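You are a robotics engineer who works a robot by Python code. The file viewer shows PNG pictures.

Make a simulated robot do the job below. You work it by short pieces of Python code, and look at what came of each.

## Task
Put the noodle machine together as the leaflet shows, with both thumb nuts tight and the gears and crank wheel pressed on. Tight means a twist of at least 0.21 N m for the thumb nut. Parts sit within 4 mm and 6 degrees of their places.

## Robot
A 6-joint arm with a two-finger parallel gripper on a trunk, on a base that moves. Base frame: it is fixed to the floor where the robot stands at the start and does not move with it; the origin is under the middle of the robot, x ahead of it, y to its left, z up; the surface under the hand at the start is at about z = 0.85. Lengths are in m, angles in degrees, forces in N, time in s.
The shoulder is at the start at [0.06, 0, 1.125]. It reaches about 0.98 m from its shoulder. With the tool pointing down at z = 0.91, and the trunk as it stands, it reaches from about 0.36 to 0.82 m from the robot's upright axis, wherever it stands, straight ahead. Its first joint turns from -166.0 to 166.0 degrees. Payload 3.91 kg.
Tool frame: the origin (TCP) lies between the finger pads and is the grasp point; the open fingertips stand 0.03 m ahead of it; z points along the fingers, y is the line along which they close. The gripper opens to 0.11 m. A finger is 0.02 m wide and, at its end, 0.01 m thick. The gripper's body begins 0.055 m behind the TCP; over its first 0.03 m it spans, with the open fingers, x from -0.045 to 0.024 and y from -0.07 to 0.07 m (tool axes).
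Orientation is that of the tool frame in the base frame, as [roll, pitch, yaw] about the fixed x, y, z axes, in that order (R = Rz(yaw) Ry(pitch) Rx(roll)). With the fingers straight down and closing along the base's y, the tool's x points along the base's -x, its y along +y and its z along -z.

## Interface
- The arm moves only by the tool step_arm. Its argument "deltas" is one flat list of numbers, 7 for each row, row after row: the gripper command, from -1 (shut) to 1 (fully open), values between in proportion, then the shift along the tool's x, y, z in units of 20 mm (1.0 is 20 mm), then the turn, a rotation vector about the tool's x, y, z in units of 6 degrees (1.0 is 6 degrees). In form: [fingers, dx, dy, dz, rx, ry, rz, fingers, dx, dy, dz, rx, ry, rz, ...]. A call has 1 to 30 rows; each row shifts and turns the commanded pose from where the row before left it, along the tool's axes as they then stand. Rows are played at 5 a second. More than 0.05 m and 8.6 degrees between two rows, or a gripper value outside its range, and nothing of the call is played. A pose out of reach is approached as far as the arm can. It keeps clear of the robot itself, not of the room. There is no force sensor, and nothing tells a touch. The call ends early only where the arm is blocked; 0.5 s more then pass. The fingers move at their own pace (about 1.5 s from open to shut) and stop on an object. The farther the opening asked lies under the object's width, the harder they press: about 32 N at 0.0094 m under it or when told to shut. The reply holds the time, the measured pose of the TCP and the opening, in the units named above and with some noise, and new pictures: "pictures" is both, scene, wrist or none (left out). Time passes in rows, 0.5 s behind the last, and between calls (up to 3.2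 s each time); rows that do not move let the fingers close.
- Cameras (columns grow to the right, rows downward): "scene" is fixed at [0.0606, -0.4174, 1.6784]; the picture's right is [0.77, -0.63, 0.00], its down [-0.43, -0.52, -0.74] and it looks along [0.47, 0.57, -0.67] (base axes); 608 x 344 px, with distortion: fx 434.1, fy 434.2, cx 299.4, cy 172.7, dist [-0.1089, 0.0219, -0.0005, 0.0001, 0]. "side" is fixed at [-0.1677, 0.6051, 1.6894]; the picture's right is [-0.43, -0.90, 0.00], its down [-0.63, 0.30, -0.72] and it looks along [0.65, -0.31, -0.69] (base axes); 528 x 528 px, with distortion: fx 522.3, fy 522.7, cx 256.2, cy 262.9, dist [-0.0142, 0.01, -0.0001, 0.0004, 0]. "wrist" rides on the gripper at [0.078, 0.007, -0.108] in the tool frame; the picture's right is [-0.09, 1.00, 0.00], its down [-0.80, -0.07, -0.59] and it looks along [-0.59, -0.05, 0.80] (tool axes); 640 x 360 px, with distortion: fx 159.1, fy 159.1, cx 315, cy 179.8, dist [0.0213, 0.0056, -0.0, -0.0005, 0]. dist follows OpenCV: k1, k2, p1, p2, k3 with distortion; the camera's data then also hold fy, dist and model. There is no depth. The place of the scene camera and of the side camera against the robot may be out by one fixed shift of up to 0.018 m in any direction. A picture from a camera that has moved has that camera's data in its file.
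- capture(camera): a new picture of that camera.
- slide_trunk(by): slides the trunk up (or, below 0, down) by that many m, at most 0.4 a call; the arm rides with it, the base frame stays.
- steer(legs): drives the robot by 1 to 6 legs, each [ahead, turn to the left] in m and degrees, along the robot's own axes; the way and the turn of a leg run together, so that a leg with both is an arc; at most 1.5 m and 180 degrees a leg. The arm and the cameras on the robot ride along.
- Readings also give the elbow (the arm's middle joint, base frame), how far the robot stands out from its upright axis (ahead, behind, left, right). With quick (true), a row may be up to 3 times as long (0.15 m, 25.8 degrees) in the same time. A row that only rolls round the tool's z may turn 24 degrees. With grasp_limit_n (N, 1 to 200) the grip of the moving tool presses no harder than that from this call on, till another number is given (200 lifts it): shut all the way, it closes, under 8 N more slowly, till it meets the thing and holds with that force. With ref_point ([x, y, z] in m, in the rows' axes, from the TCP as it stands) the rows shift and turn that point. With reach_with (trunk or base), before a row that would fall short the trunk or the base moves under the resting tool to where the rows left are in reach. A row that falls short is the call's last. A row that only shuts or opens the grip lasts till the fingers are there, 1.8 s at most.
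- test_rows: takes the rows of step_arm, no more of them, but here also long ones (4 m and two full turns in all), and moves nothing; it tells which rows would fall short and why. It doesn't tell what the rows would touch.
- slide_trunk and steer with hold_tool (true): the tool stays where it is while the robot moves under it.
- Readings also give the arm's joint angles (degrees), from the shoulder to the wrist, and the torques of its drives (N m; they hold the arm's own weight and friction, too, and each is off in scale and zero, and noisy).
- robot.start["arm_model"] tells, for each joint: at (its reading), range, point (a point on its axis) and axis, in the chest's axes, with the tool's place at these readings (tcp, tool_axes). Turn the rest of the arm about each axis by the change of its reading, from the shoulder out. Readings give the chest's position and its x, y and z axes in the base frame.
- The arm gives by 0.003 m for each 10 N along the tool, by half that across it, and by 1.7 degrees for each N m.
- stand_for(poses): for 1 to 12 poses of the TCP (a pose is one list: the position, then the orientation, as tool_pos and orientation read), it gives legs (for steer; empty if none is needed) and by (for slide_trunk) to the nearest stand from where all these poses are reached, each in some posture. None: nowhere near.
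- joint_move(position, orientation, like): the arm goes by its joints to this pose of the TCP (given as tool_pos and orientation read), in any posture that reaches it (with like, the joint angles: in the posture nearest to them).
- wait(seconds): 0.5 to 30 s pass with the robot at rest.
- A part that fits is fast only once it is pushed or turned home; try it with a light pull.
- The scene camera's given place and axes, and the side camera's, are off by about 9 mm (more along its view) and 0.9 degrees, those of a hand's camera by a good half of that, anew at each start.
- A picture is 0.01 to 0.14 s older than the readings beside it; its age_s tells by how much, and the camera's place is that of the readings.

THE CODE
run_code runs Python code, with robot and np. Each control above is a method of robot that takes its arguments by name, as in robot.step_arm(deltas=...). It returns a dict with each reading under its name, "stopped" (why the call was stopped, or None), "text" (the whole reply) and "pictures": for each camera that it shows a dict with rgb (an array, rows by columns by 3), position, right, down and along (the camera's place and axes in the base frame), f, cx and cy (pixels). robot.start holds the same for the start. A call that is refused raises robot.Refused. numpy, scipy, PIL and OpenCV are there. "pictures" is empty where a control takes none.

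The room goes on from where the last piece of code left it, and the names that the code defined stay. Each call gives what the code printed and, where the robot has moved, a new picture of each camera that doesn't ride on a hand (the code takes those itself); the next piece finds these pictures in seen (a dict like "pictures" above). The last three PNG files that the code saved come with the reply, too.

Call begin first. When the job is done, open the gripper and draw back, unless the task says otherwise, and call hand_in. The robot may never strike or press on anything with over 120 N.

Request:
begin()

```text
The code runs in /workdir/runs/start0.
t: 0.0
tool_pos: [0.4276, 0.0372, 1.1968]
orientation: [180.0, 0.1, 180.0]
width: 0.1098
joint angles: [-5.8, -2.6, 0.0, 118.1, 0.0, 64.5, 5.8]
joint torques: [0.07, -8.71, 0.04, -7.86, 0.01, -0.05, 0.05]
elbow: [0.0791, 0.0028, 1.5265]
trunk travel left (down, up): [-0.55, 0.06]
robot x, y, heading: [-0.0011, 0.0007, -0.0]
stands out: [0.473, 0.26, 0.263, 0.263]
chest position: [-0.0002, 0.0014, 1.1246]
chest axes: [[1.0, 0.0, -0.0001], [0.0, 1.0, 0.0], [0.0001, 0.0, 1.0]]
at 0 s; pictures: scene, side
```

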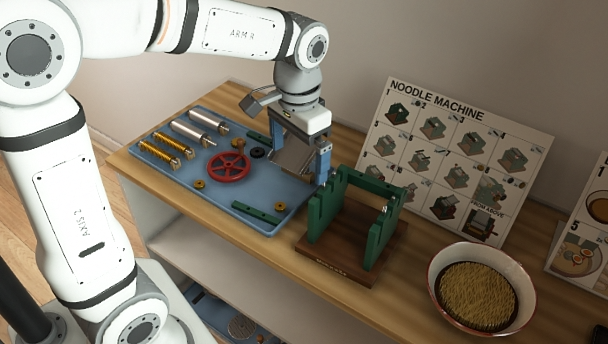

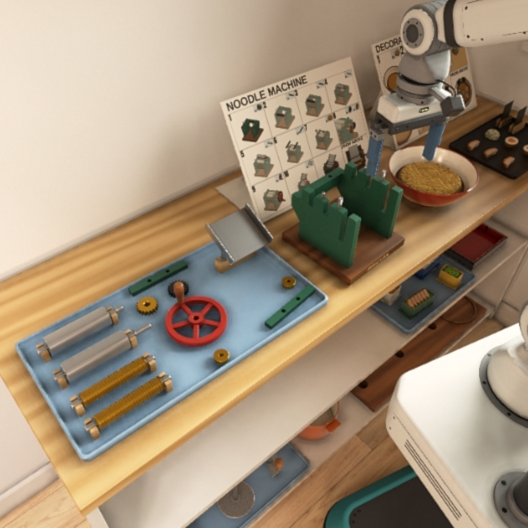

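```python
import json, os
from PIL import Image
print(robot.start.keys())
for k,v in robot.start.items():
    if k!='pictures': print(k, v)
print({k:{a:b for a,b in v.items() if a!='rgb'} for k,v in robot.start['pictures'].items()})
r=robot.capture(camera='wrist')
print(r['text'])
print({k:{a:b for a,b in v.items() if a!='rgb'} for k,v in r['pictures'].items()})
Image.fromarray(r['pictures']['wrist']['rgb']).resize((1280,720),Image.LANCZOS).save('w.png')
for k,v in robot.start['pictures'].items():
    im=Image.fromarray(v['rgb']); im.resize((im.width*3,im.height*3),Image.LANCZOS).save(k+'.png')
print(os.getcwd(), os.listdir('.'))
import time
```

```text
dict_keys(['stopped', 'text', 't', 'tool_pos', 'orientation', 'width', 'joint angles', 'joint torques', 'elbow', 'trunk travel left (down, up)', 'robot x, y, heading', 'stands out', 'chest position', 'chest axes', 'pictures', 'arm_model'])
stopped None
text t: 0.0
tool_pos: [0.4276, 0.0372, 1.1968]
orientation: [180.0, 0.1, 180.0]
width: 0.1098
joint angles: [-5.8, -2.6, 0.0, 118.1, 0.0, 64.5, 5.8]
joint torques: [0.07, -8.71, 0.04, -7.86, 0.01, -0.05, 0.05]
elbow: [0.0791, 0.0028, 1.5265]
trunk travel left (down, up): [-0.55, 0.06]
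robot x, y, heading: [-0.0011, 0.0007, -0.0]
stands out: [0.473, 0.26, 0.263, 0.263]
chest position: [-0.0002, 0.0014, 1.1246]
chest axes: [[1.0, 0.0, -0.0001], [0.0, 1.0, 0.0], [0.0001, 0.0, 1.0]]
t 0.0
tool_pos [0.4276, 0.0372, 1.1968]
orientation [180.0, 0.1, 180.0]
width 0.1098
joint angles [-5.8, -2.6, 0.0, 118.1, 0.0, 64.5, 5.8]
joint torques [0.07, -8.71, 0.04, -7.86, 0.01, -0.05, 0.05]
elbow [0.0791, 0.0028, 1.5265]
trunk travel left (down, up) [-0.55, 0.06]
robot x, y, heading [-0.0011, 0.0007, -0.0]
stands out [0.473, 0.26, 0.263, 0.263]
chest position [-0.0002, 0.0014, 1.1246]
chest axes [[1.0, 0.0, -0.0001], [0.0, 1.0, 0.0], [0.0001, 0.0, 1.0]]
arm_model {'at': [-5.84, -2.63, 0.0, 118.13, 0.0, 64.5, 5.84], 'range': [[-164.0, 164.0], [-84.0, 118.0], [0.0, 0.0], [2.0, 147.0], [-164.0, 164.0], [-115.0, 115.0], [-172.0, 172.0]], 'point': [[0.0599, 0.0, -0.1598], [0.0599, 0.0, 0.0002], [0.0545, -0.0006, 0.12], [0.0792, 0.0019, 0.4015], [0.2017, 0.0145, 0.3846], [0.4276, 0.0375, 0.2763], [0.4277, 0.0375, 0.2063]], 'axis': [[0.0001, 0.0, -1.0], [-0.1017, 0.9948, 0.0], [0.0, 0.0, 0.0], [-0.1017, 0.9948, 0.0], [0.8979, 0.0918, -0.4304], [-0.1017, 0.9948, 0.0], [0.0001, 0.0, -1.0]], 'slides': [False, False, False, False, False, False, False], 'tcp': [0.4277, 0.0375, 0.0713], 'tool_axes': [[-1.0, 0.0001, -0.0001], [0.0001, 1.0, 0.0], [0.0001, 0.0, -1.0]]}
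{'scene': {'position': array([ 0.0606, -0.4174,  1.6784]), 'right': array([ 0.7732, -0.6342,  0.    ]), 'down': array([-0.4279, -0.5217, -0.738 ]), 'along': array([ 0.4681,  0.5706, -0.6747]), 'f': 434.1, 'cx': 299.4, 'cy': 172.7, 'fy': 434.2, 'dist': array([-1.089e-01,  2.190e-02, -5.000e-04,  1.000e-04,  0.000e+00]), 'model': 'radial', 'age_s': 0.124}, 'wrist': {'position': array([0.3503, 0.0441, 1.3044]), 'right': array([8.720e-02, 9.962e-01, 6.000e-04]), 'down': array([ 0.8014, -0.0705,  0.5939]), 'along': array([ 0.5917, -0.0512, -0.8045]), 'f': 159.1, 'cx': 315.0, 'cy': 179.8, 'fy': 159.1, 'dist': array([ 0.0213,  0.0056, -0.    , -0.0005,  0.    ]), 'model': 'radial', 'age_s': 0.025}, 'side': {'position': array([-0.1677,  0.6051,  1.6894]), 'right': array([-0.4329, -0.9014,  0.    ]), 'down': array([-0.6251,  0.3002, -0.7205]), 'along': array([ 0.6495, -0.3119, -0.6935]), 'f': 522.3, 'cx': 256.2, 'cy': 262.9, 'fy': 522.7, 'dist': array([-0.0142,  0.01  , -0.0001,  0.0004,  0.    ]), 'model': 'radial', 'age_s': 0.121}}
taken
{'wrist': {'position': array([0.3503, 0.0441, 1.3044]), 'right': array([8.720e-02, 9.962e-01, 6.000e-04]), 'down': array([ 0.8014, -0.0705,  0.5939]), 'along': array([ 0.5917, -0.0512, -0.8045]), 'f': 159.1, 'cx': 315.0, 'cy': 179.8, 'fy': 159.1, 'dist': array([ 0.0213,  0.0056, -0.    , -0.0005,  0.    ]), 'model': 'radial', 'age_s': 0.025}}
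/workdir/runs/start0 ['now.json', 'wrist.png', '.link', '.new', '.mark', 'scene.png', 'w.png', '.shown', 'printed.txt', 'pics', 'side.png']
at 0 s; pictures: scene.png, wrist.png, side.png
```

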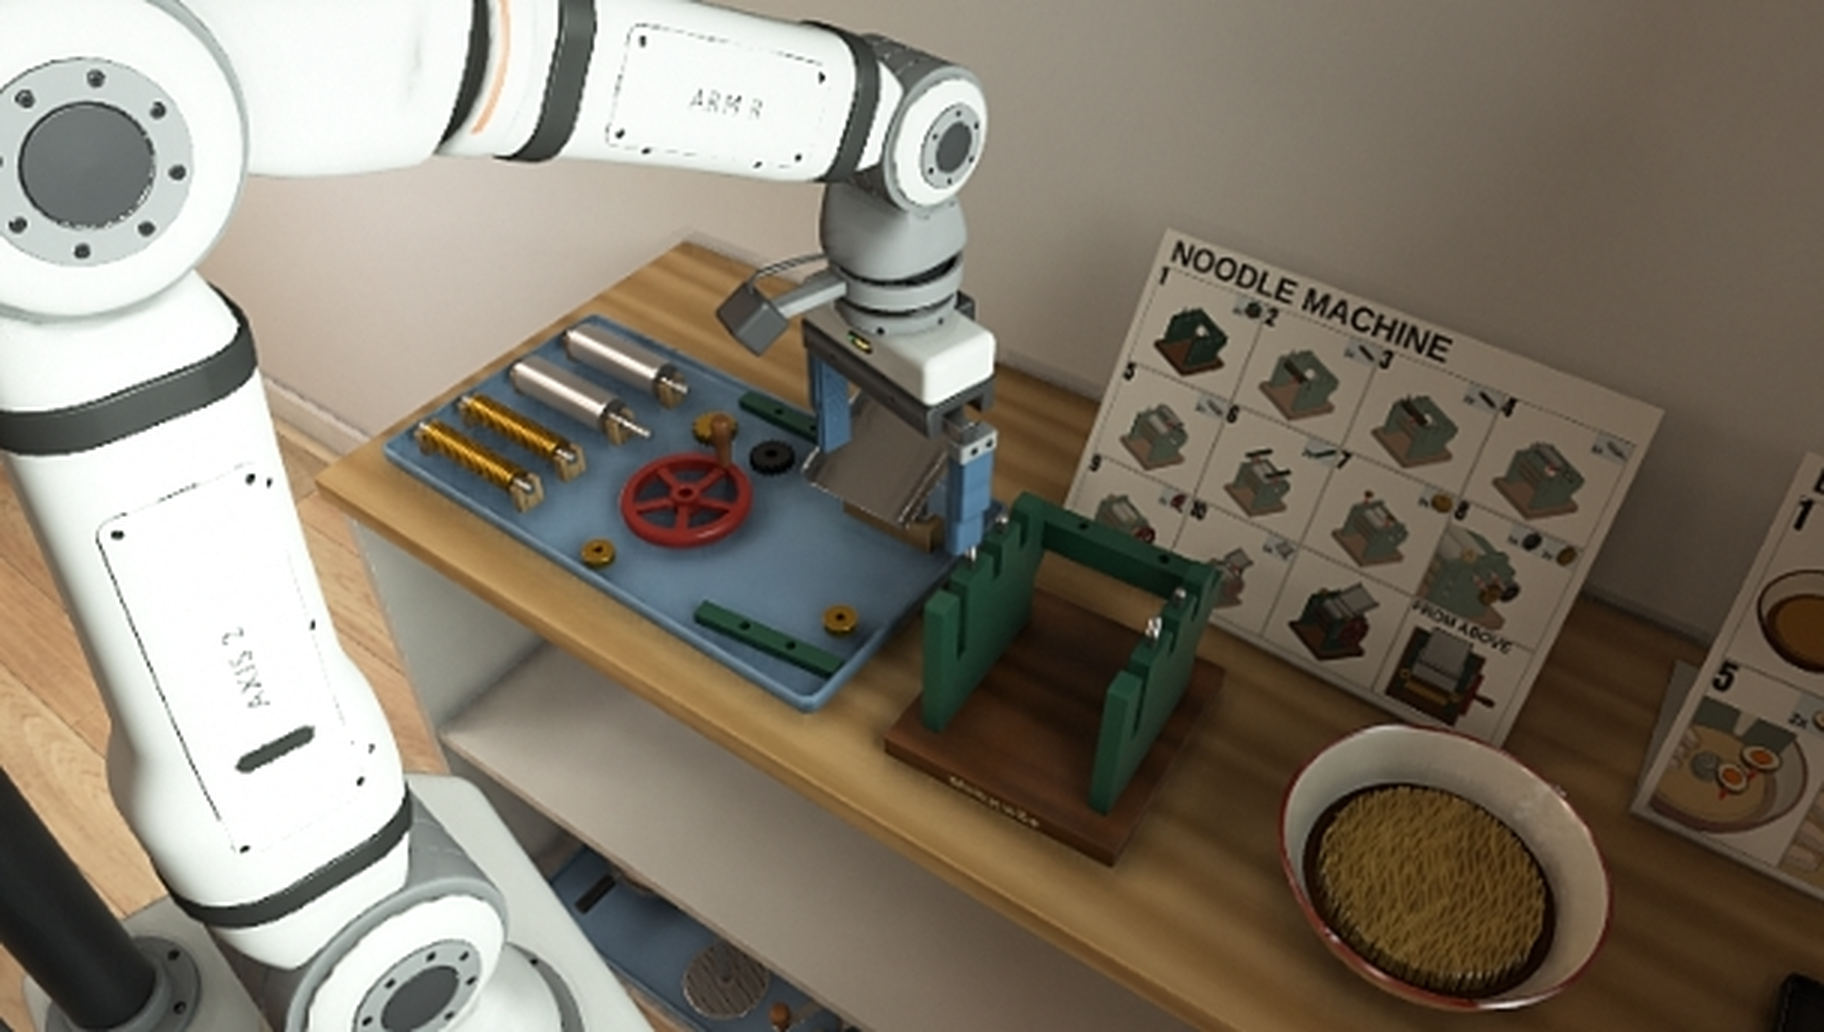

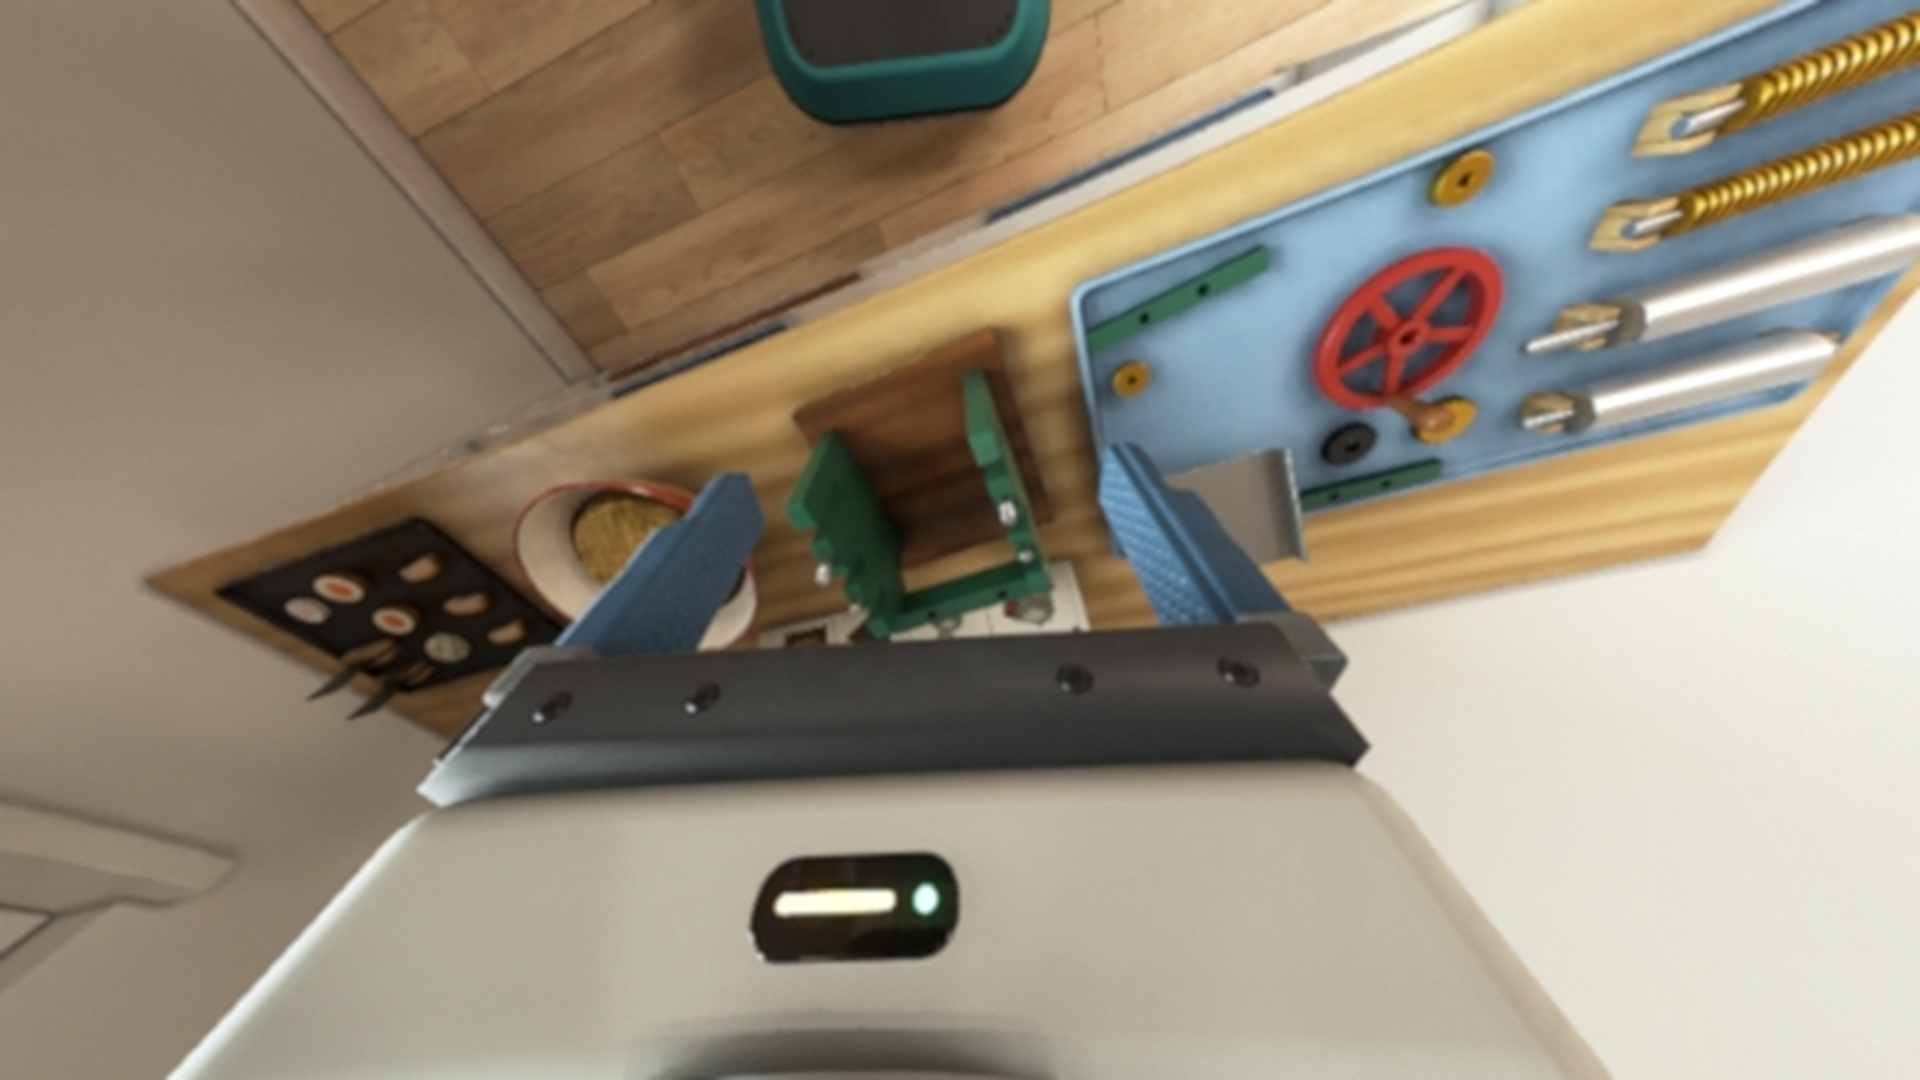

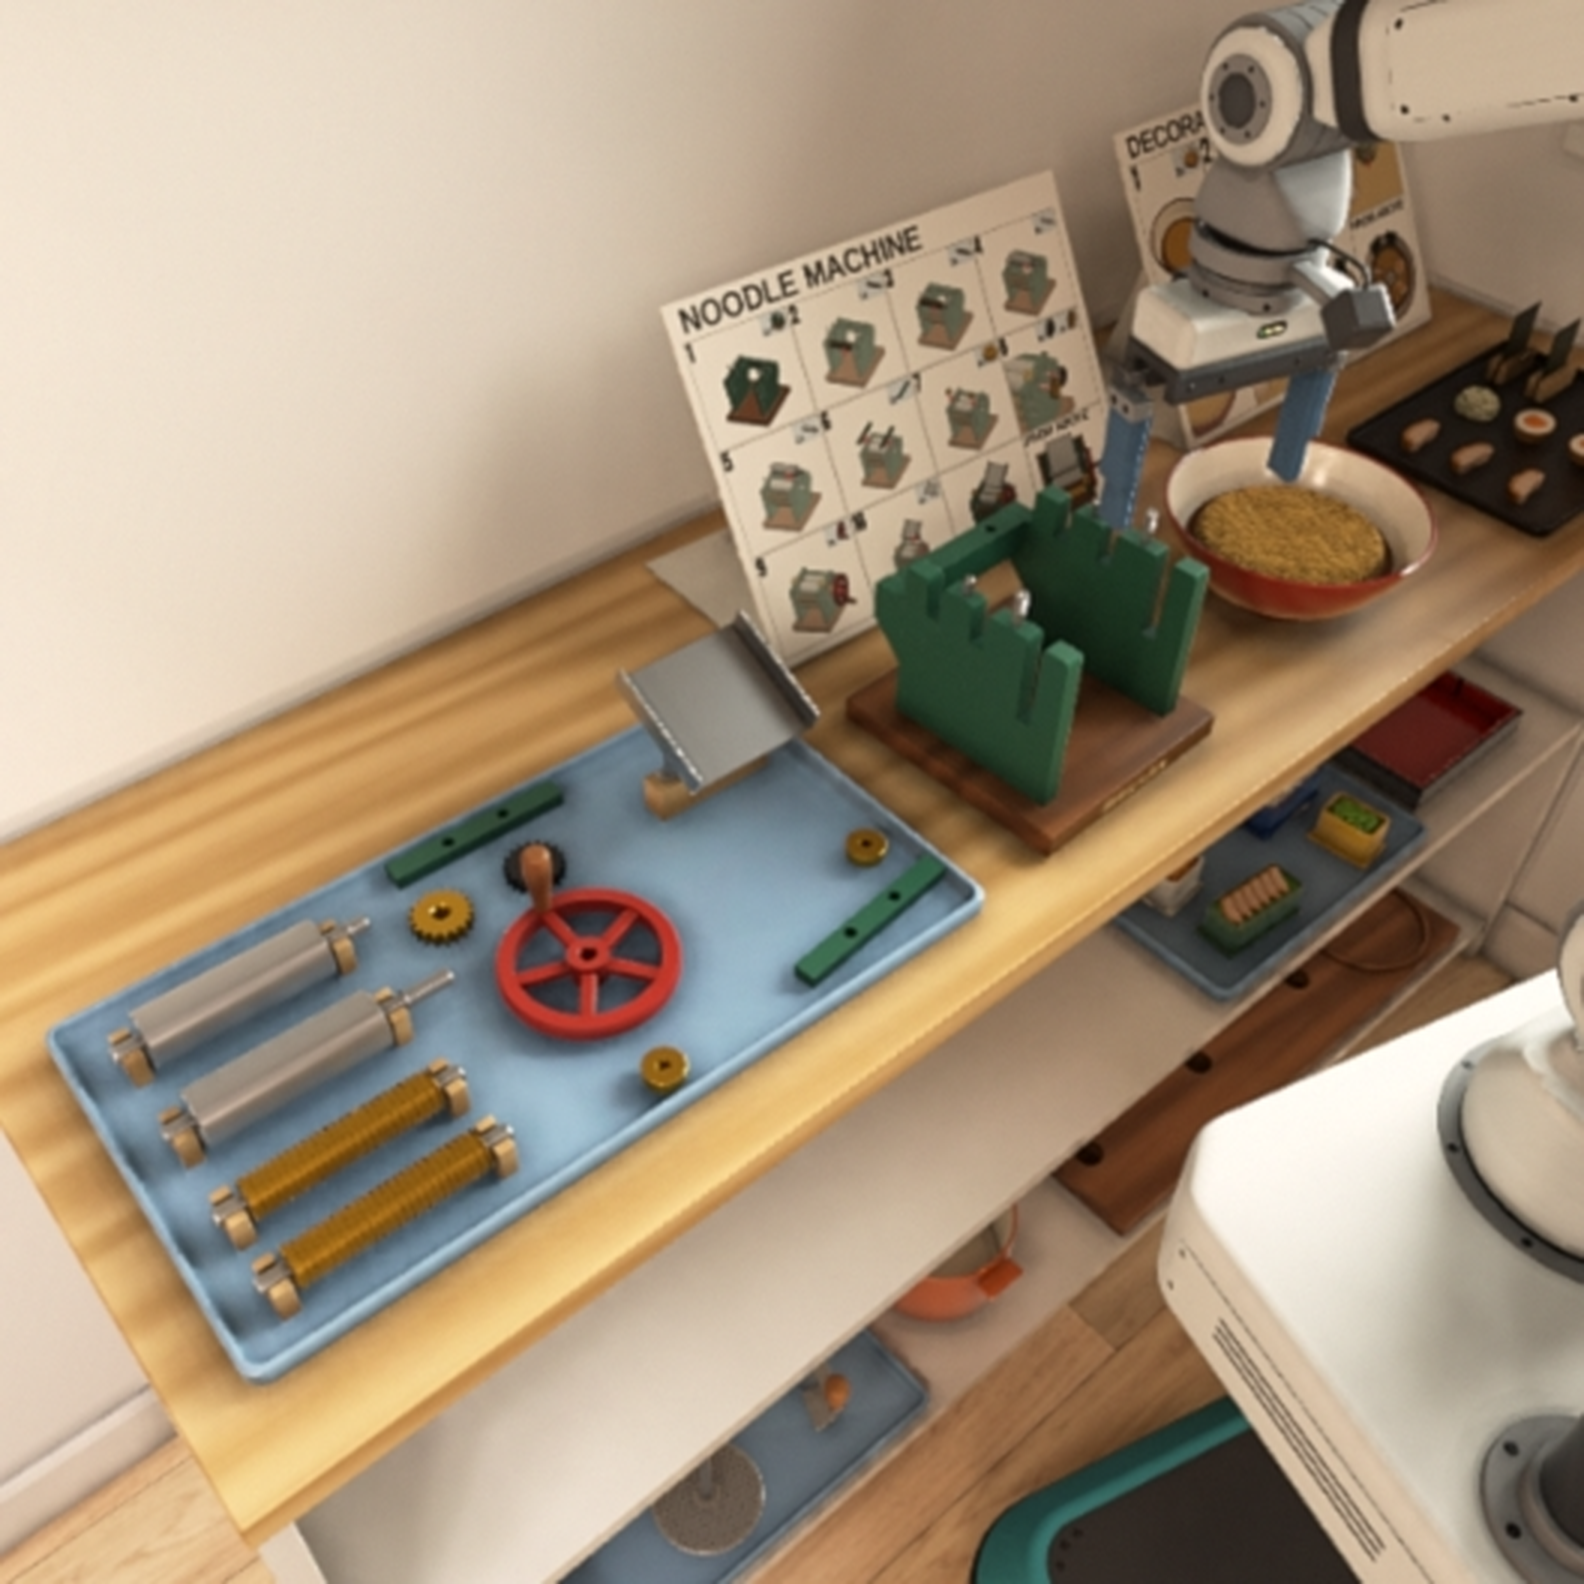

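```python
lib = r'''
import numpy as np, cv2, pickle, os, time
from PIL import Image, ImageDraw
from scipy.spatial.transform import Rotation as Rot
from scipy.optimize import least_squares
np.set_printoptions(precision=4, suppress=True, linewidth=160)
def Rof(o): return Rot.from_euler('xyz',o,degrees=True).as_matrix()
def Oof(R): return Rot.from_matrix(R).as_euler('xyz',degrees=True)
def camK(c): return np.array([[c['f'],0,c['cx']],[0,c.get('fy',c['f']),c['cy']],[0,0,1.]])
def camR(c):
    M=np.array([c['right'],c['down'],c['along']],float).T
    u,s,vt=np.linalg.svd(M); return u@vt
def proj(c,P):
    P=np.atleast_2d(np.array(P,float)); q=(P-c['position'])@camR(c)
    x=q[:,0]/q[:,2]; y=q[:,1]/q[:,2]; k1,k2,p1,p2,k3=c['dist']; r2=x*x+y*y
    d=1+k1*r2+k2*r2*r2+k3*r2**3
    xd=x*d+2*p1*x*y+p2*(r2+2*x*x); yd=y*d+p1*(r2+2*y*y)+2*p2*x*y
    return np.stack([c['f']*xd+c['cx'],c.get('fy',c['f'])*yd+c['cy']],1)
def ray(c,uv):
    xd=(uv[0]-c['cx'])/c['f']; yd=(uv[1]-c['cy'])/c.get('fy',c['f'])
    k1,k2,p1,p2,k3=c['dist']; x,y=xd,yd
    for i in range(60):
        r2=x*x+y*y; d=1+k1*r2+k2*r2*r2+k3*r2**3
        x=0.5*x+0.5*(xd-2*p1*x*y-p2*(r2+2*x*x))/d; y=0.5*y+0.5*(yd-p1*(r2+2*y*y)-2*p2*x*y)/d
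    v=camR(c)@np.array([x,y,1.]); return v/np.linalg.norm(v)
def onplane(c,uv,p0,n):
    v=ray(c,uv); n=np.array(n,float); return c['position']+v*((np.array(p0)-c['position'])@n)/(v@n)
def onz(c,uv,z): return onplane(c,uv,[0,0,z],[0,0,1])
def tri(obs):
    A=np.zeros((3,3)); b=np.zeros(3)
    for c,uv in obs:
        v=ray(c,uv); M=np.eye(3)-np.outer(v,v); A+=M; b+=M@c['position']
    P=np.linalg.solve(A,b)
    return P,[np.round(proj(c,P)[0]-uv,1) for c,uv in obs]
def crop(c,box,s,name,grid=0,pts=None,gain=1.0,lines=None):
    a=c['rgb'] if isinstance(c,dict) else c
    if gain!=1.0: a=(255*(a/255.)**(1/gain)).astype(np.uint8)
    x0,y0,x1,y1=[int(t) for t in box]
    im=Image.fromarray(a).crop((x0,y0,x1,y1)).resize((int((x1-x0)*s),int((y1-y0)*s)),Image.BICUBIC)
    d=ImageDraw.Draw(im)
    T=lambda p:((p[0]-x0+.5)*s,(p[1]-y0+.5)*s)
    if grid:
        for x in range((x0//grid+1)*grid,x1,grid):
            X=T((x,0))[0]; d.line([(X,0),(X,8)],fill=(255,255,0)); d.text((X+2,8),str(x),fill=(255,255,0))
            for y in range((y0//grid+1)*grid,y1,grid):
                Y=T((0,y))[1]; d.ellipse([X-1,Y-1,X+1,Y+1],fill=(255,0,255))
        for y in range((y0//grid+1)*grid,y1,grid):
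            Y=T((0,y))[1]; d.line([(0,Y),(8,Y)],fill=(255,255,0)); d.text((10,Y-5),str(y),fill=(255,255,0))
    if pts is not None:
        for p in pts:
            X,Y=T(p); d.line([(X-5,Y),(X+5,Y)],fill=(0,255,255)); d.line([(X,Y-5),(X,Y+5)],fill=(0,255,255))
    if lines is not None:
        for L in lines:
            d.line([T(p) for p in L],fill=(255,0,255))
    if name: im.save(name)
    return im
'''
open('lib.py','w').write(lib); exec(lib)
S0=robot.start['pictures']
sc,sd,wr=S0['scene'],S0['side'],S0['wrist']
f=lambda p:(np.array(p)+0.0)/3-0.5
for n,a,b in [('leaf TL',(1168,228),(660,305)),('leaf TR',(1664,410),(1052,170)),('base front left top',(886,738),(1049,838)),('base front right top',(1113,850),(1213,716)),
 ('wheel hub',(686,492),(588,952)),('nut1',(597,549),(664,1065)),('nut2',(840,616),(866,845)),('blackgear',(771,455),(535,865)),('tray FR',(808,705),(982,898)),('tray FL',(383,447),(255,1378)),('table FL',(316,484),(243,1530)),('stud L',(971,550),(1021,597)),('stud R',(1153,622),(1153,513))]:
    print(n,*tri([(sc,f(a)),(sd,f(b))]))
crop(sc,(350,70,560,255),7,'a.png',gain=1.5)
crop(sd,(215,50,385,230),7,'b.png',gain=1.2)
```

```text
leaf TL [0.8663 0.1985 1.124 ] [array([ 1.1, -2.9]), array([1.2, 3.4])]
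leaf TR [ 0.9522 -0.2082  1.1267] [array([ 0.9, -1.9]), array([0.5, 1.7])]
base front left top [0.4566 0.078  0.8742] [array([ 1.1, -1.9]), array([1.3, 2. ])]
base front right top [ 0.5138 -0.109   0.8784] [array([ 0.6, -1. ]), array([0.6, 0.9])]
wheel hub [0.4923 0.4192 0.8804] [array([ 1.3, -2.3]), array([1.8, 3.2])]
nut1 [0.3895 0.408  0.8758] [array([ 1.3, -2. ]), array([1.8, 2.9])]
nut2 [0.5064 0.2023 0.8765] [array([ 0.9, -1.6]), array([1.1, 1.8])]
blackgear [0.5913 0.4226 0.8716] [array([ 1.2, -2.3]), array([1.7, 3.1])]
tray FR [0.4327 0.1481 0.8668] [array([ 1.1, -1.8]), array([1.3, 2. ])]
tray FL [0.2989 0.6871 0.8669] [array([ 1.4, -2.1]), array([2.3, 4.1])]
table FL [0.2313 0.7131 0.8401] [array([ 2.1, -2.7]), array([3.3, 5.8])]
stud L [0.5338 0.0738 1.0352] [array([ 1.4, -2.7]), array([1.5, 2.8])]
stud R [ 0.5747 -0.0628  1.0415] [array([ 1. , -1.9]), array([0.9, 1.8])]
at 0 s; pictures: a.png, b.png
```

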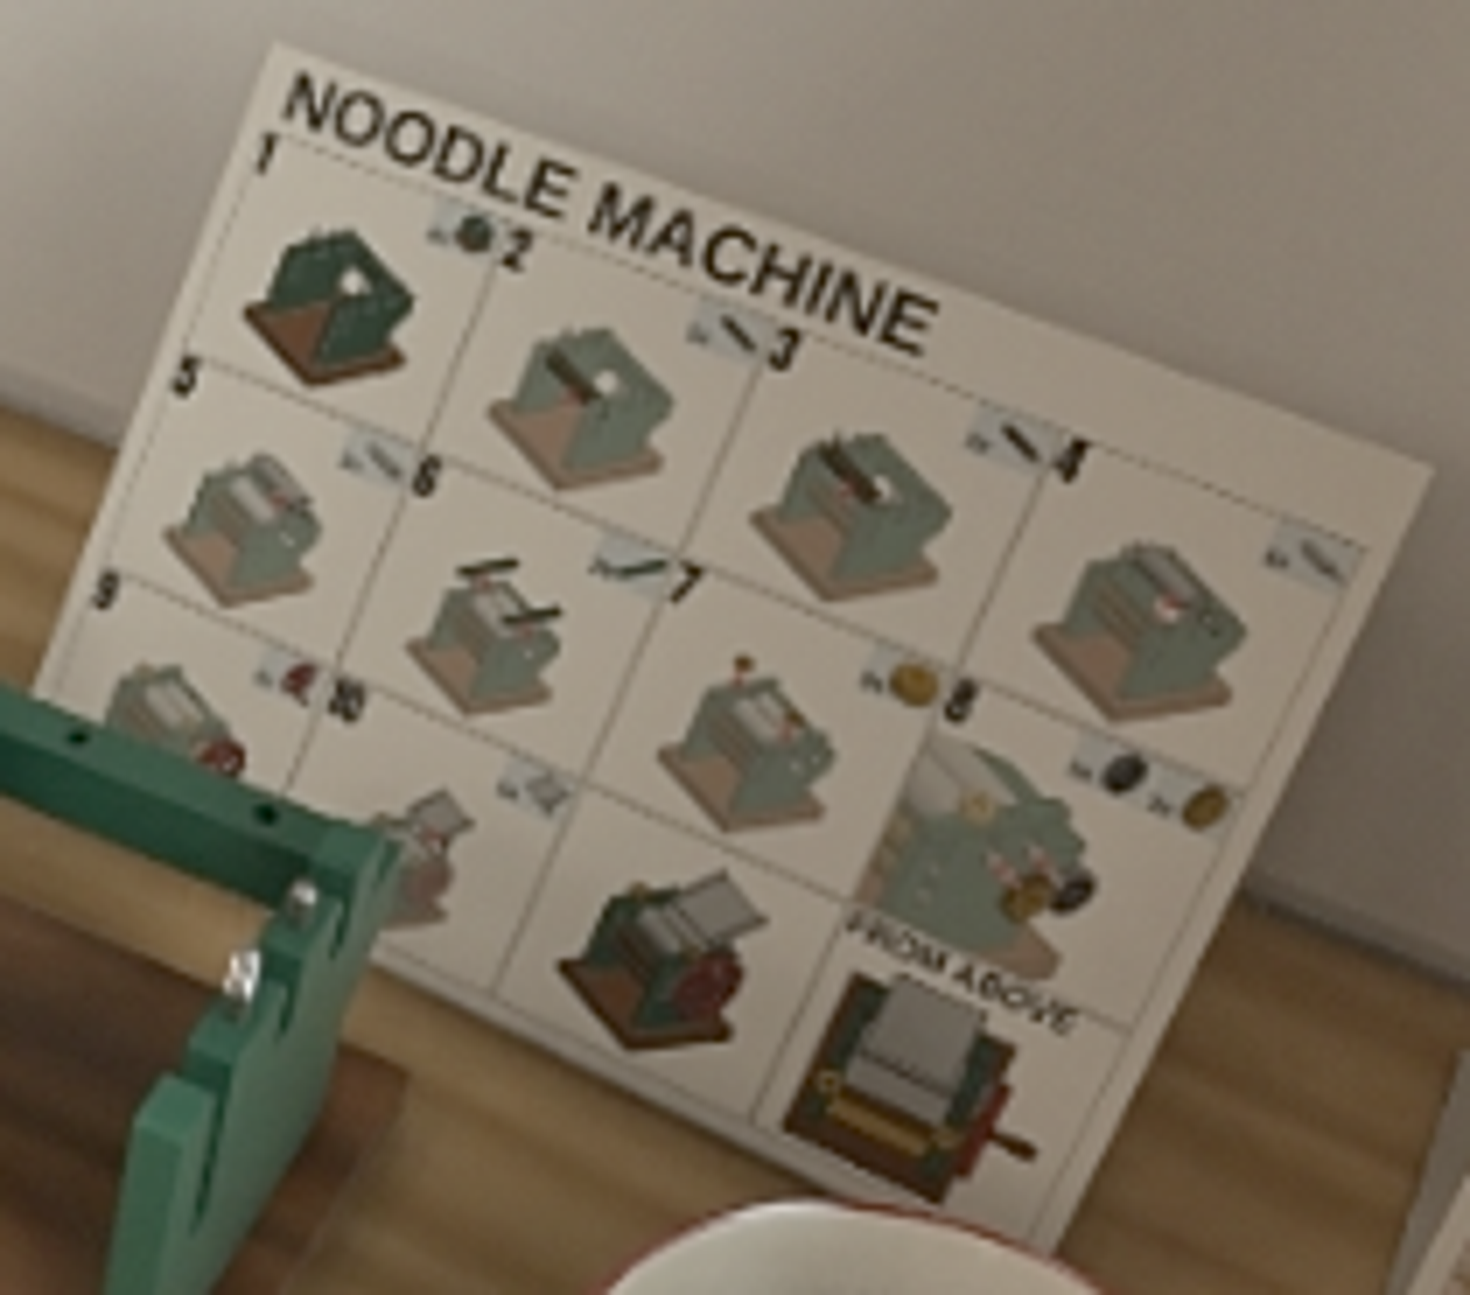

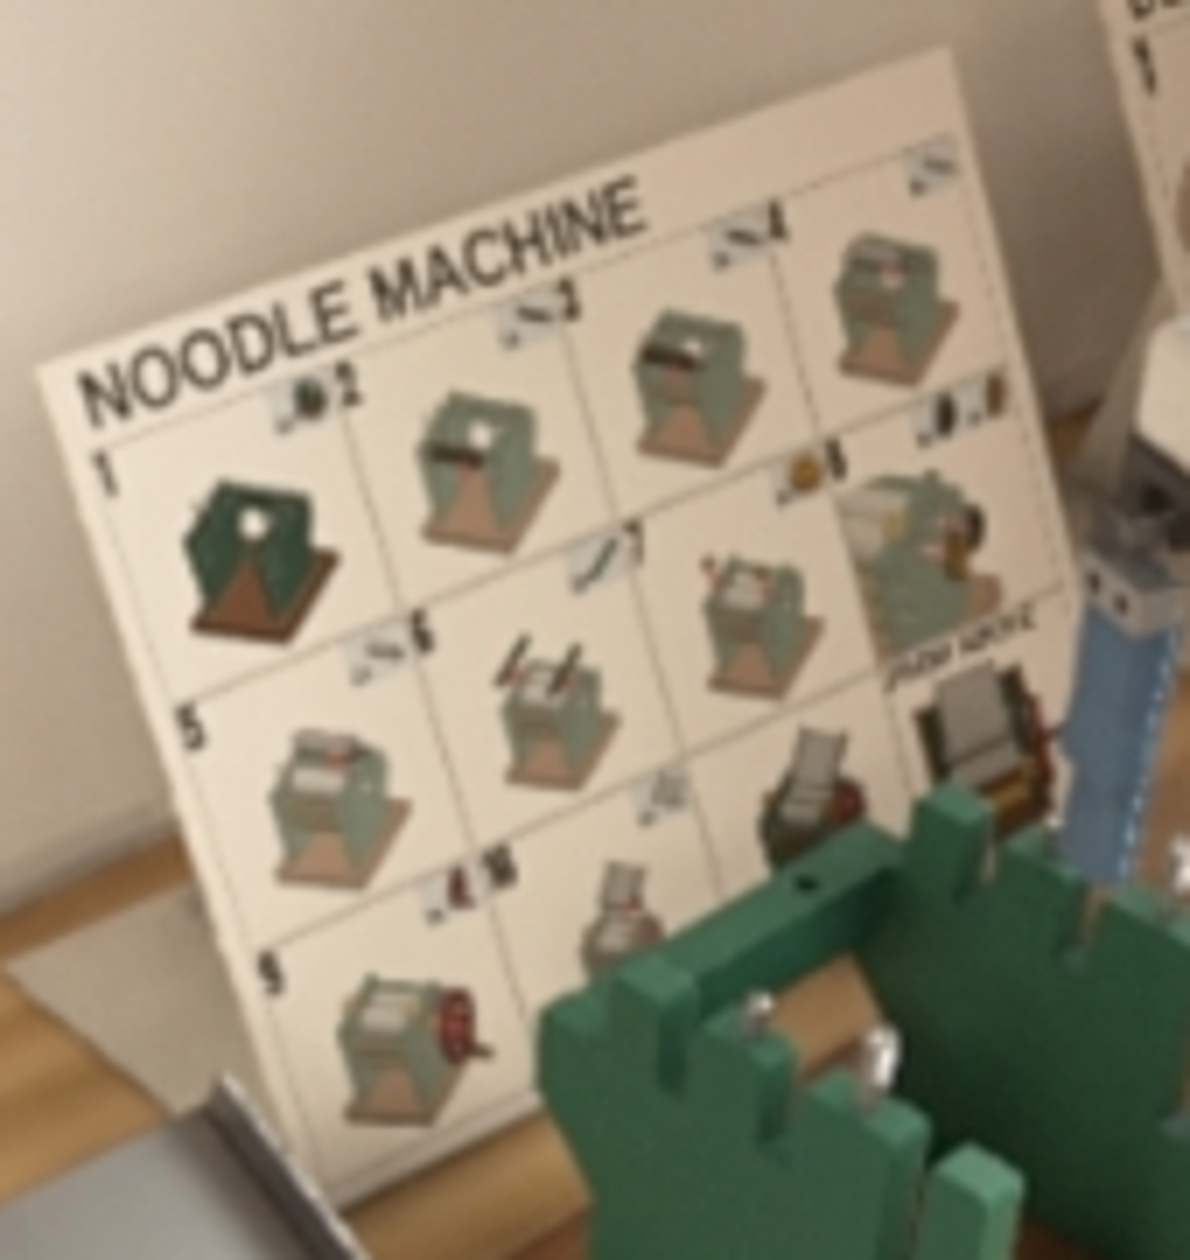

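```python
lib2 = r'''
if 'ST' not in globals(): ST={'p':np.array([0.4276,0.0372,1.1968]),'R':Rof([180,0,180]),'g':1.0,'last':None}
if 'PICS' not in globals(): PICS={}
def g_of(w): return float(np.clip(w/0.11*2-1,-1,1))
def Rz(a): return Rot.from_euler('z',a,degrees=True).as_matrix()
def Ry(a): return Rot.from_euler('y',a,degrees=True).as_matrix()
def Rx(a): return Rot.from_euler('x',a,degrees=True).as_matrix()
RD=Rof([180,0,180])
def mkrows(p0,R0,p1,R1,g,step=0.03,astep=6.0,nmin=1,ease=True,ref=None):
    p1=np.array(p1,float); rv=Rot.from_matrix(R0.T@R1).as_rotvec()
    ref=np.zeros(3) if ref is None else np.array(ref,float)
    q0=p0+R0@ref; q1=p1+R1@ref
    L=np.linalg.norm(q1-q0)+np.linalg.norm(rv)*np.linalg.norm(ref)
    n=max(nmin,int(np.ceil(L/step-1e-9)),int(np.ceil(np.degrees(np.linalg.norm(rv))/astep-1e-9)))
    w=np.ones(n)
    if ease and n>=2: w=np.r_[0.5,np.ones(n-1),0.5]
    s=np.cumsum(w)/w.sum()
    rows=[];poses=[];p,R=p0,R0
    for t in s:
        Rn=R0@Rot.from_rotvec(rv*t).as_matrix(); pn=q0+(q1-q0)*t-Rn@ref
        rows.append([g,*(R.T@(pn-p)/0.02),*(np.degrees(Rot.from_matrix(R.T@Rn).as_rotvec())/6)])
        poses.append((pn,Rn)); p,R=pn,Rn
    return rows,poses
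def err(r=None):
    r=r or ST['last']
    return (np.array(r['tool_pos'])-ST['p'])*1000, np.degrees(Rot.from_matrix(Rof(r['orientation'])@ST['R'].T).as_rotvec())
def show(r=None):
    r=r or ST['last']; e,a=err(r)
    print('t',r['t'],'pos',r['tool_pos'],'err mm',np.round(e,1),'deg',np.round(a,1),'w',r['width'],'q',r['joint angles'],'tau',r['joint torques'],'STOP '+str(r['stopped']) if r['stopped'] else '')
class Stop(Exception): pass
def play(rows,poses,quiet=False,**kw):
    for i in range(0,len(rows),30):
        r=robot.step_arm(deltas=[float(x) for row in rows[i:i+30] for x in row],**kw)
        ST['last']=r; ST['p'],ST['R']=poses[min(i+30,len(rows))-1]; ST['g']=rows[min(i+30,len(rows))-1][0]
        if r['stopped']:
            print(r['text']); show(r); sync(r); raise Stop(r['stopped'])
    if not quiet: show(r)
    return r
def sync(r=None):
    r=r or ST['last']; ST['last']=r; ST['p']=np.array(r['tool_pos'],float); ST['R']=Rof(r['orientation'])
def goto(p=None,R=None,g=None,step=0.03,astep=6.0,nmin=1,hold=0,quiet=False,ref=None,ease=True,**kw):
    p=ST['p'] if p is None else np.array(p,float); R=ST['R'] if R is None else R; g=ST['g'] if g is None else g
    rows,poses=mkrows(ST['p'],ST['R'],p,R,g,step,astep,nmin,ease,ref)
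    for i in range(hold): rows.append([g,0,0,0,0,0,0]); poses.append(poses[-1])
    return play(rows,poses,quiet,**kw)
def rel(d,**kw): return goto(ST['p']+np.array(d,float),**kw)
def grip(w,n=1,**kw):
    g=g_of(w); return play([[g,0,0,0,0,0,0]]*n,[(ST['p'],ST['R'])]*n,**kw)
def test(p,R,p0=None):
    rows,poses=mkrows(ST['p'],ST['R'],p,R,ST['g'],1,1000,8,False)
    t=robot.test_rows(deltas=[float(x) for row in rows for x in row]); return t['text']
def snap(name=None,cam='wrist',n=1):
    cs=[robot.capture(camera=cam)['pictures'][cam] for i in range(n)]
    c=dict(cs[0])
    if n>1:
        c['rgb']=np.mean([x['rgb'].astype(float) for x in cs],0).round().astype(np.uint8)
        for k in ['position','right','down','along']: c[k]=np.mean([x[k] for x in cs],0)
    c['cmd_p']=ST['p'].copy(); c['cmd_R']=ST['R'].copy(); c['read']={k:v for k,v in (ST['last'] or {}).items() if k not in('pictures','text')}
    if name:
        PICS[name]=c; os.makedirs('store',exist_ok=True); pickle.dump(c,open('store/%s.pkl'%name,'wb'))
    return c
'''
open('lib2.py','w').write(lib2); exec(lib2)
rel([0,0,0.02])
for i in range(6):
    r=robot.wait(seconds=0.5); show(r); print(r['robot x, y, heading'], r['chest position'])
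for i in range(4):
    r=robot.capture(camera='wrist'); c=r['pictures']['wrist']; print(c['position'],c['along'],r.keys())
for n,a,b in [('leaf 9 corner',(1097,455),(752,556)),('leaf grid 6/7/10',(1285,534),(952,492)),]:
    print(n,*tri([(sc,f(a)),(sd,f(b))]))
print(onz(sd,f((790,668)),0.85), onz(sc,f((1490,775)),0.85))
```

```text
t 0.9 pos [0.4275, 0.0373, 1.2171] err mm [-0.1  0.1  0.3] deg [-0.  -0.1  0. ] w 0.1098 q [-5.8, -3.6, 0.0, 115.8, 0.0, 67.8, 5.9] tau [0.21, -8.78, -0.02, -7.95, 0.07, -0.1, 0.04] 
t 1.5 pos [0.4277, 0.0373, 1.2169] err mm [0.1 0.1 0.1] deg [-0.  -0.1  0. ] w 0.1098 q [-5.8, -3.6, 0.0, 115.8, 0.0, 67.8, 5.9] tau [0.13, -8.43, -0.03, -8.02, 0.08, -0.06, 0.05] 
[-0.0011, 0.0007, -0.0] [-0.0002, 0.0014, 1.1246]
t 2.0 pos [0.4277, 0.0373, 1.2169] err mm [0.1 0.1 0.1] deg [-0.  -0.1  0. ] w 0.1098 q [-5.8, -3.6, 0.0, 115.8, 0.0, 67.7, 5.9] tau [0.14, -8.58, -0.25, -7.94, 0.05, -0.06, 0.06] 
[-0.0011, 0.0007, -0.0] [-0.0002, 0.0014, 1.1246]
t 2.5 pos [0.4277, 0.0373, 1.2169] err mm [0.1 0.1 0.1] deg [-0.  -0.1  0. ] w 0.1098 q [-5.8, -3.6, 0.0, 115.8, 0.0, 67.7, 5.9] tau [0.18, -8.45, 0.24, -8.06, 0.07, -0.05, 0.07] 
[-0.0011, 0.0007, -0.0] [-0.0002, 0.0014, 1.1246]
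t 3.0 pos [0.4277, 0.0373, 1.2169] err mm [0.1 0.1 0.1] deg [-0.  -0.1  0. ] w 0.1098 q [-5.8, -3.6, 0.0, 115.8, 0.0, 67.7, 5.9] tau [0.14, -8.57, 0.11, -8.17, 0.08, -0.04, 0.04] 
[-0.0011, 0.0007, -0.0] [-0.0002, 0.0014, 1.1246]
t 3.5 pos [0.4277, 0.0373, 1.2169] err mm [0.1 0.1 0.1] deg [-0.  -0.1  0. ] w 0.1098 q [-5.8, -3.6, 0.0, 115.8, 0.0, 67.7, 5.9] tau [0.22, -8.48, 0.17, -8.22, 0.08, -0.08, 0.07] 
[-0.0011, 0.0007, -0.0] [-0.0002, 0.0014, 1.1246]
t 4.0 pos [0.4277, 0.0373, 1.2169] err mm [0.1 0.1 0.1] deg [-0.  -0.1  0. ] w 0.1098 q [-5.8, -3.6, 0.0, 115.8, 0.0, 67.7, 5.9] tau [0.21, -8.61, 0.03, -8.17, 0.05, -0.08, 0.07] 
[-0.0011, 0.0007, -0.0] [-0.0002, 0.0014, 1.1246]
[0.3489 0.0441 1.325 ] [ 0.5924 -0.0508 -0.8041] dict_keys(['stopped', 'text', 'taken', 'pictures'])
[0.3489 0.0441 1.325 ] [ 0.5924 -0.0508 -0.8041] dict_keys(['stopped', 'text', 'taken', 'pictures'])
[0.3489 0.0441 1.325 ] [ 0.5924 -0.0508 -0.8041] dict_keys(['stopped', 'text', 'taken', 'pictures'])
[0.3489 0.0441 1.325 ] [ 0.5924 -0.0508 -0.8041] dict_keys(['stopped', 'text', 'taken', 'pictures'])
leaf 9 corner [0.7722 0.1659 0.9424] [array([ 1.3, -2.9]), array([1.5, 3.2])]
leaf grid 6/7/10 [ 0.7885 -0.0227  0.9551] [array([-1. ,  1.9]), array([-0.8, -1.9])]
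[0.7447 0.1484 0.85  ] [ 0.8069 -0.2463  0.85  ]
at 4 s; pictures: scene, side
```

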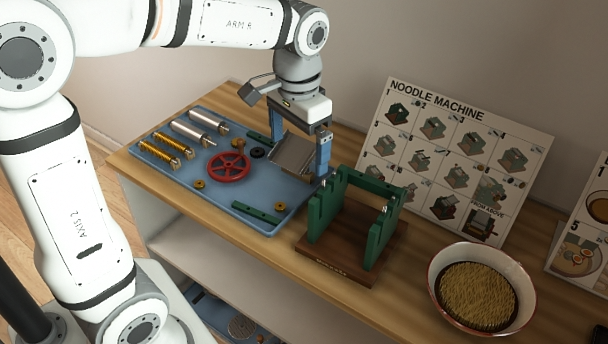

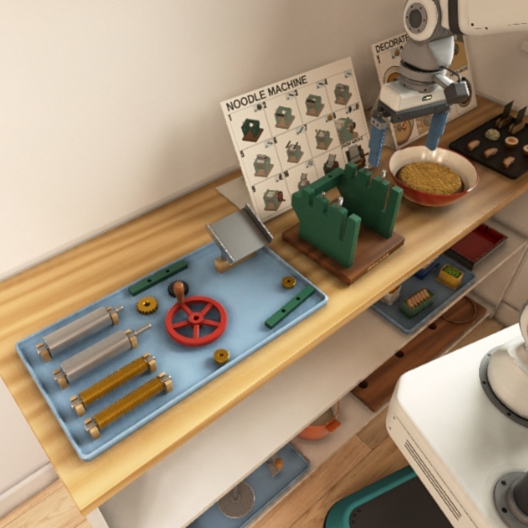

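```python
CAMT=np.array([0.078,0.007,-0.108])
def Rt(yaw,tilt=0,roll=0):
    # tool down, camera toward the robot; tilt>0 leans the fingers forward (+x')
    return Rz(yaw)@Ry(-tilt)@RD@Rz(roll)
R=Rt(11.5,40)
print(R)
def camgoto(c,R,**kw): return goto(np.array(c)-R@CAMT,R,**kw)
print(test(np.array([0.66,0.0,1.16])-R@CAMT,R))
camgoto([0.66,-0.03,1.16],R,g=g_of(0.11))
c=snap('leaf0',n=3)
crop(c['rgb'][::-1,::-1],(0,100,640,360),3,'a.png')
```

```text
[[-0.7507 -0.1994  0.6299]
 [-0.1527  0.9799  0.1282]
 [-0.6428  0.     -0.766 ]]
every row is in reach
t 7.3 pos [0.7887, -0.0107, 1.1272] err mm [ 0.7  0.4 -0.2] deg [-0.1 -0.1 -0.1] w 0.1098 q [3.6, 34.8, 0.0, 84.5, 24.6, 23.5, -34.4] tau [0.12, -22.03, 0.11, -8.26, 0.19, -0.68, 0.07]
at 7 s; pictures: scene, side, a.png
```

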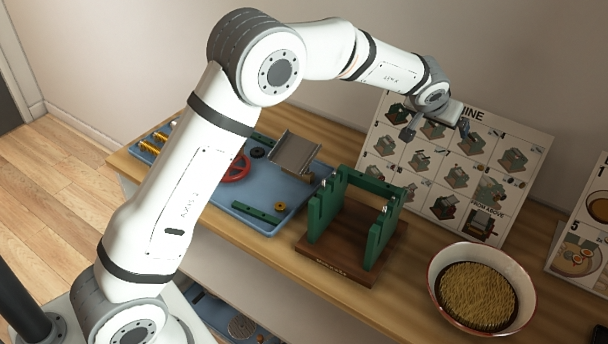

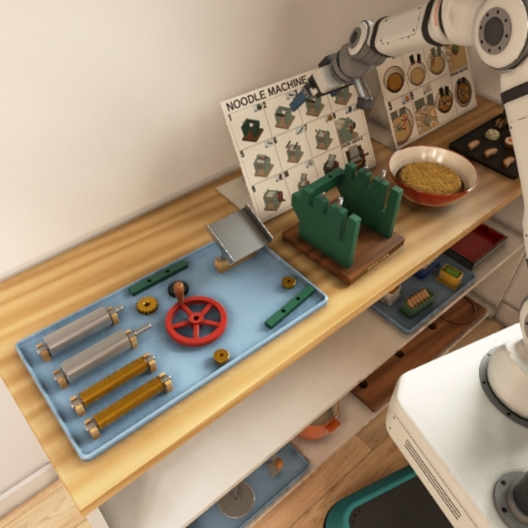

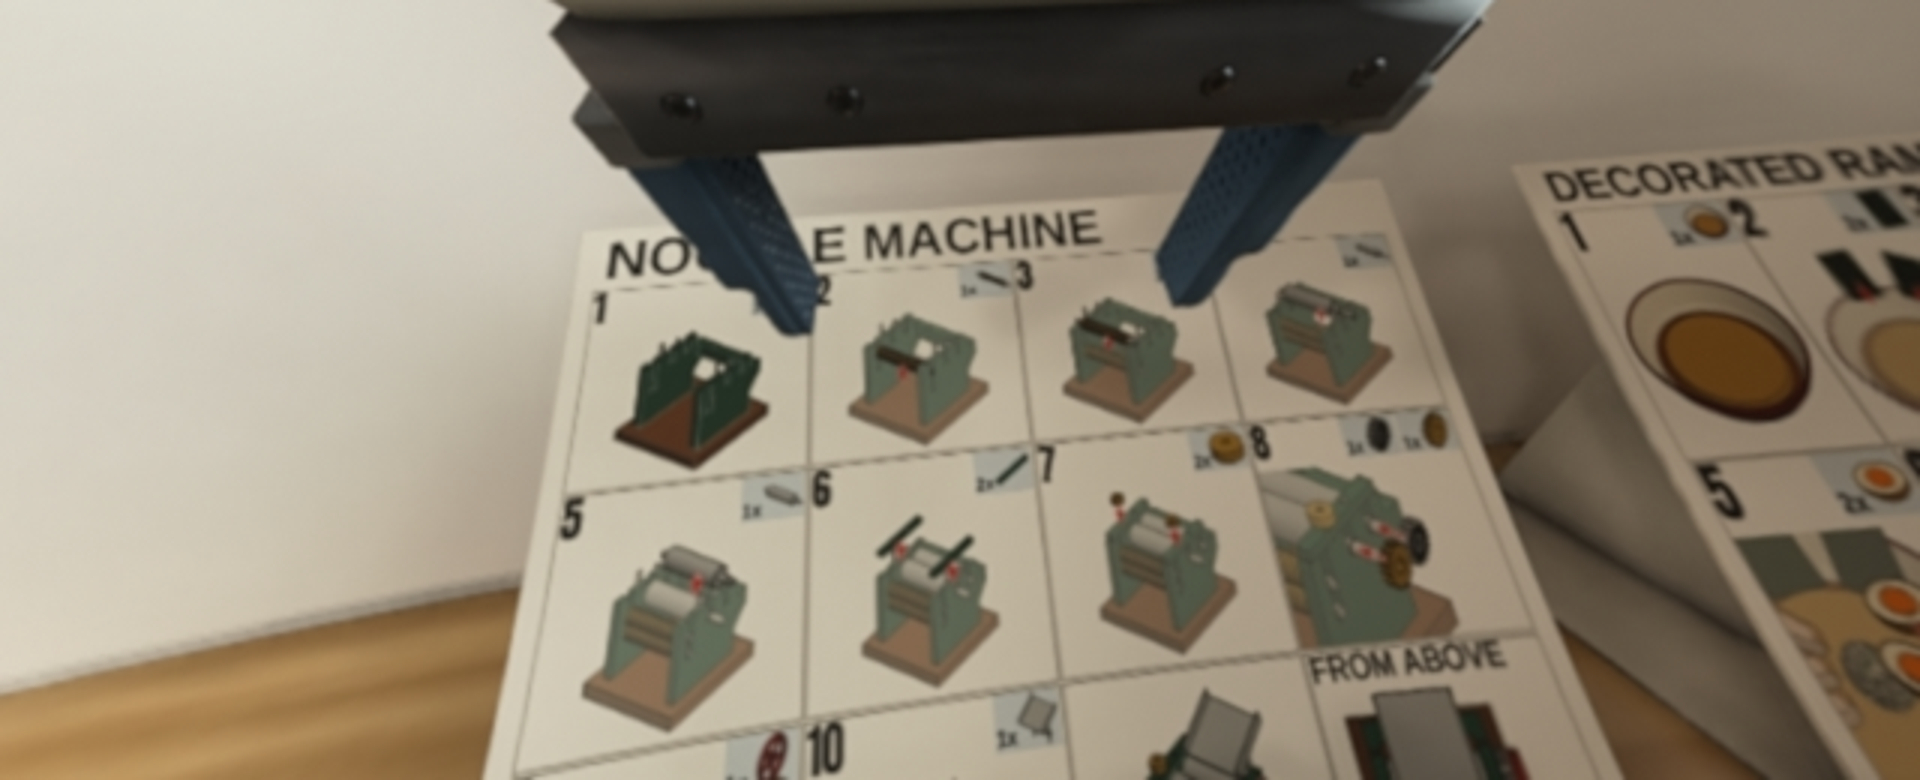

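```python
LP0=np.array([0.909,-0.005,1.125]); Ln=np.array([-0.881,-0.18,0.438]); Ln/=np.linalg.norm(Ln)
Lu=np.array([0.2,-0.98,0]); Lu-=Ln*(Lu@Ln); Lu/=np.linalg.norm(Lu); Lv=np.cross(Lu,Ln)
print(Lv)
def rectify(c,P0,U,V,ur,vr,res,name=None,gain=1.0):
    us=np.arange(ur[0],ur[1],res); vs=np.arange(vr[0],vr[1],res)
    uu,vv=np.meshgrid(us,vs); P=P0+uu[...,None]*U+vv[...,None]*V
    m=proj(c,P.reshape(-1,3)).reshape(len(vs),len(us),2).astype(np.float32)
    a=cv2.remap(c['rgb'],m[...,0],m[...,1],cv2.INTER_CUBIC)
    if gain!=1.0: a=(255*(a/255.)**(1/gain)).astype(np.uint8)
    if name: Image.fromarray(a).save(name)
    return a
def tipdist(p,R):
    pts=[p+R@np.array([x,y,0.03]) for x in(-.01,.01) for y in(-.065,.065)]
    return min((q-LP0)@Ln for q in pts)
R=Rt(11.5,40)
for nm,cp in [('leaf1',[0.715,-0.12,1.11])]:
    p=np.array(cp)-R@CAMT; print(tipdist(p,R))
    assert tipdist(p,R)>0.02
    goto(p,R); c=snap(nm,n=4)
rectify(c,LP0,Lu,Lv,(-0.03,0.22),(0.0,0.24),0.0002,'a.png',1.3);
```

```text
[-0.4291 -0.0876 -0.899 ]
0.02308899802827374
t 8.8 pos [0.8437, -0.1019, 1.0776] err mm [ 0.7 -0.8  0.2] deg [ 0.  -0.1 -0.1] w 0.1098 q [11.0, 47.4, 0.0, 69.7, 30.9, 28.6, -45.3] tau [-0.45, -25.64, -0.14, -8.51, 0.23, -0.64, 0.1]
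at 9 s; pictures: scene, side, a.png
```

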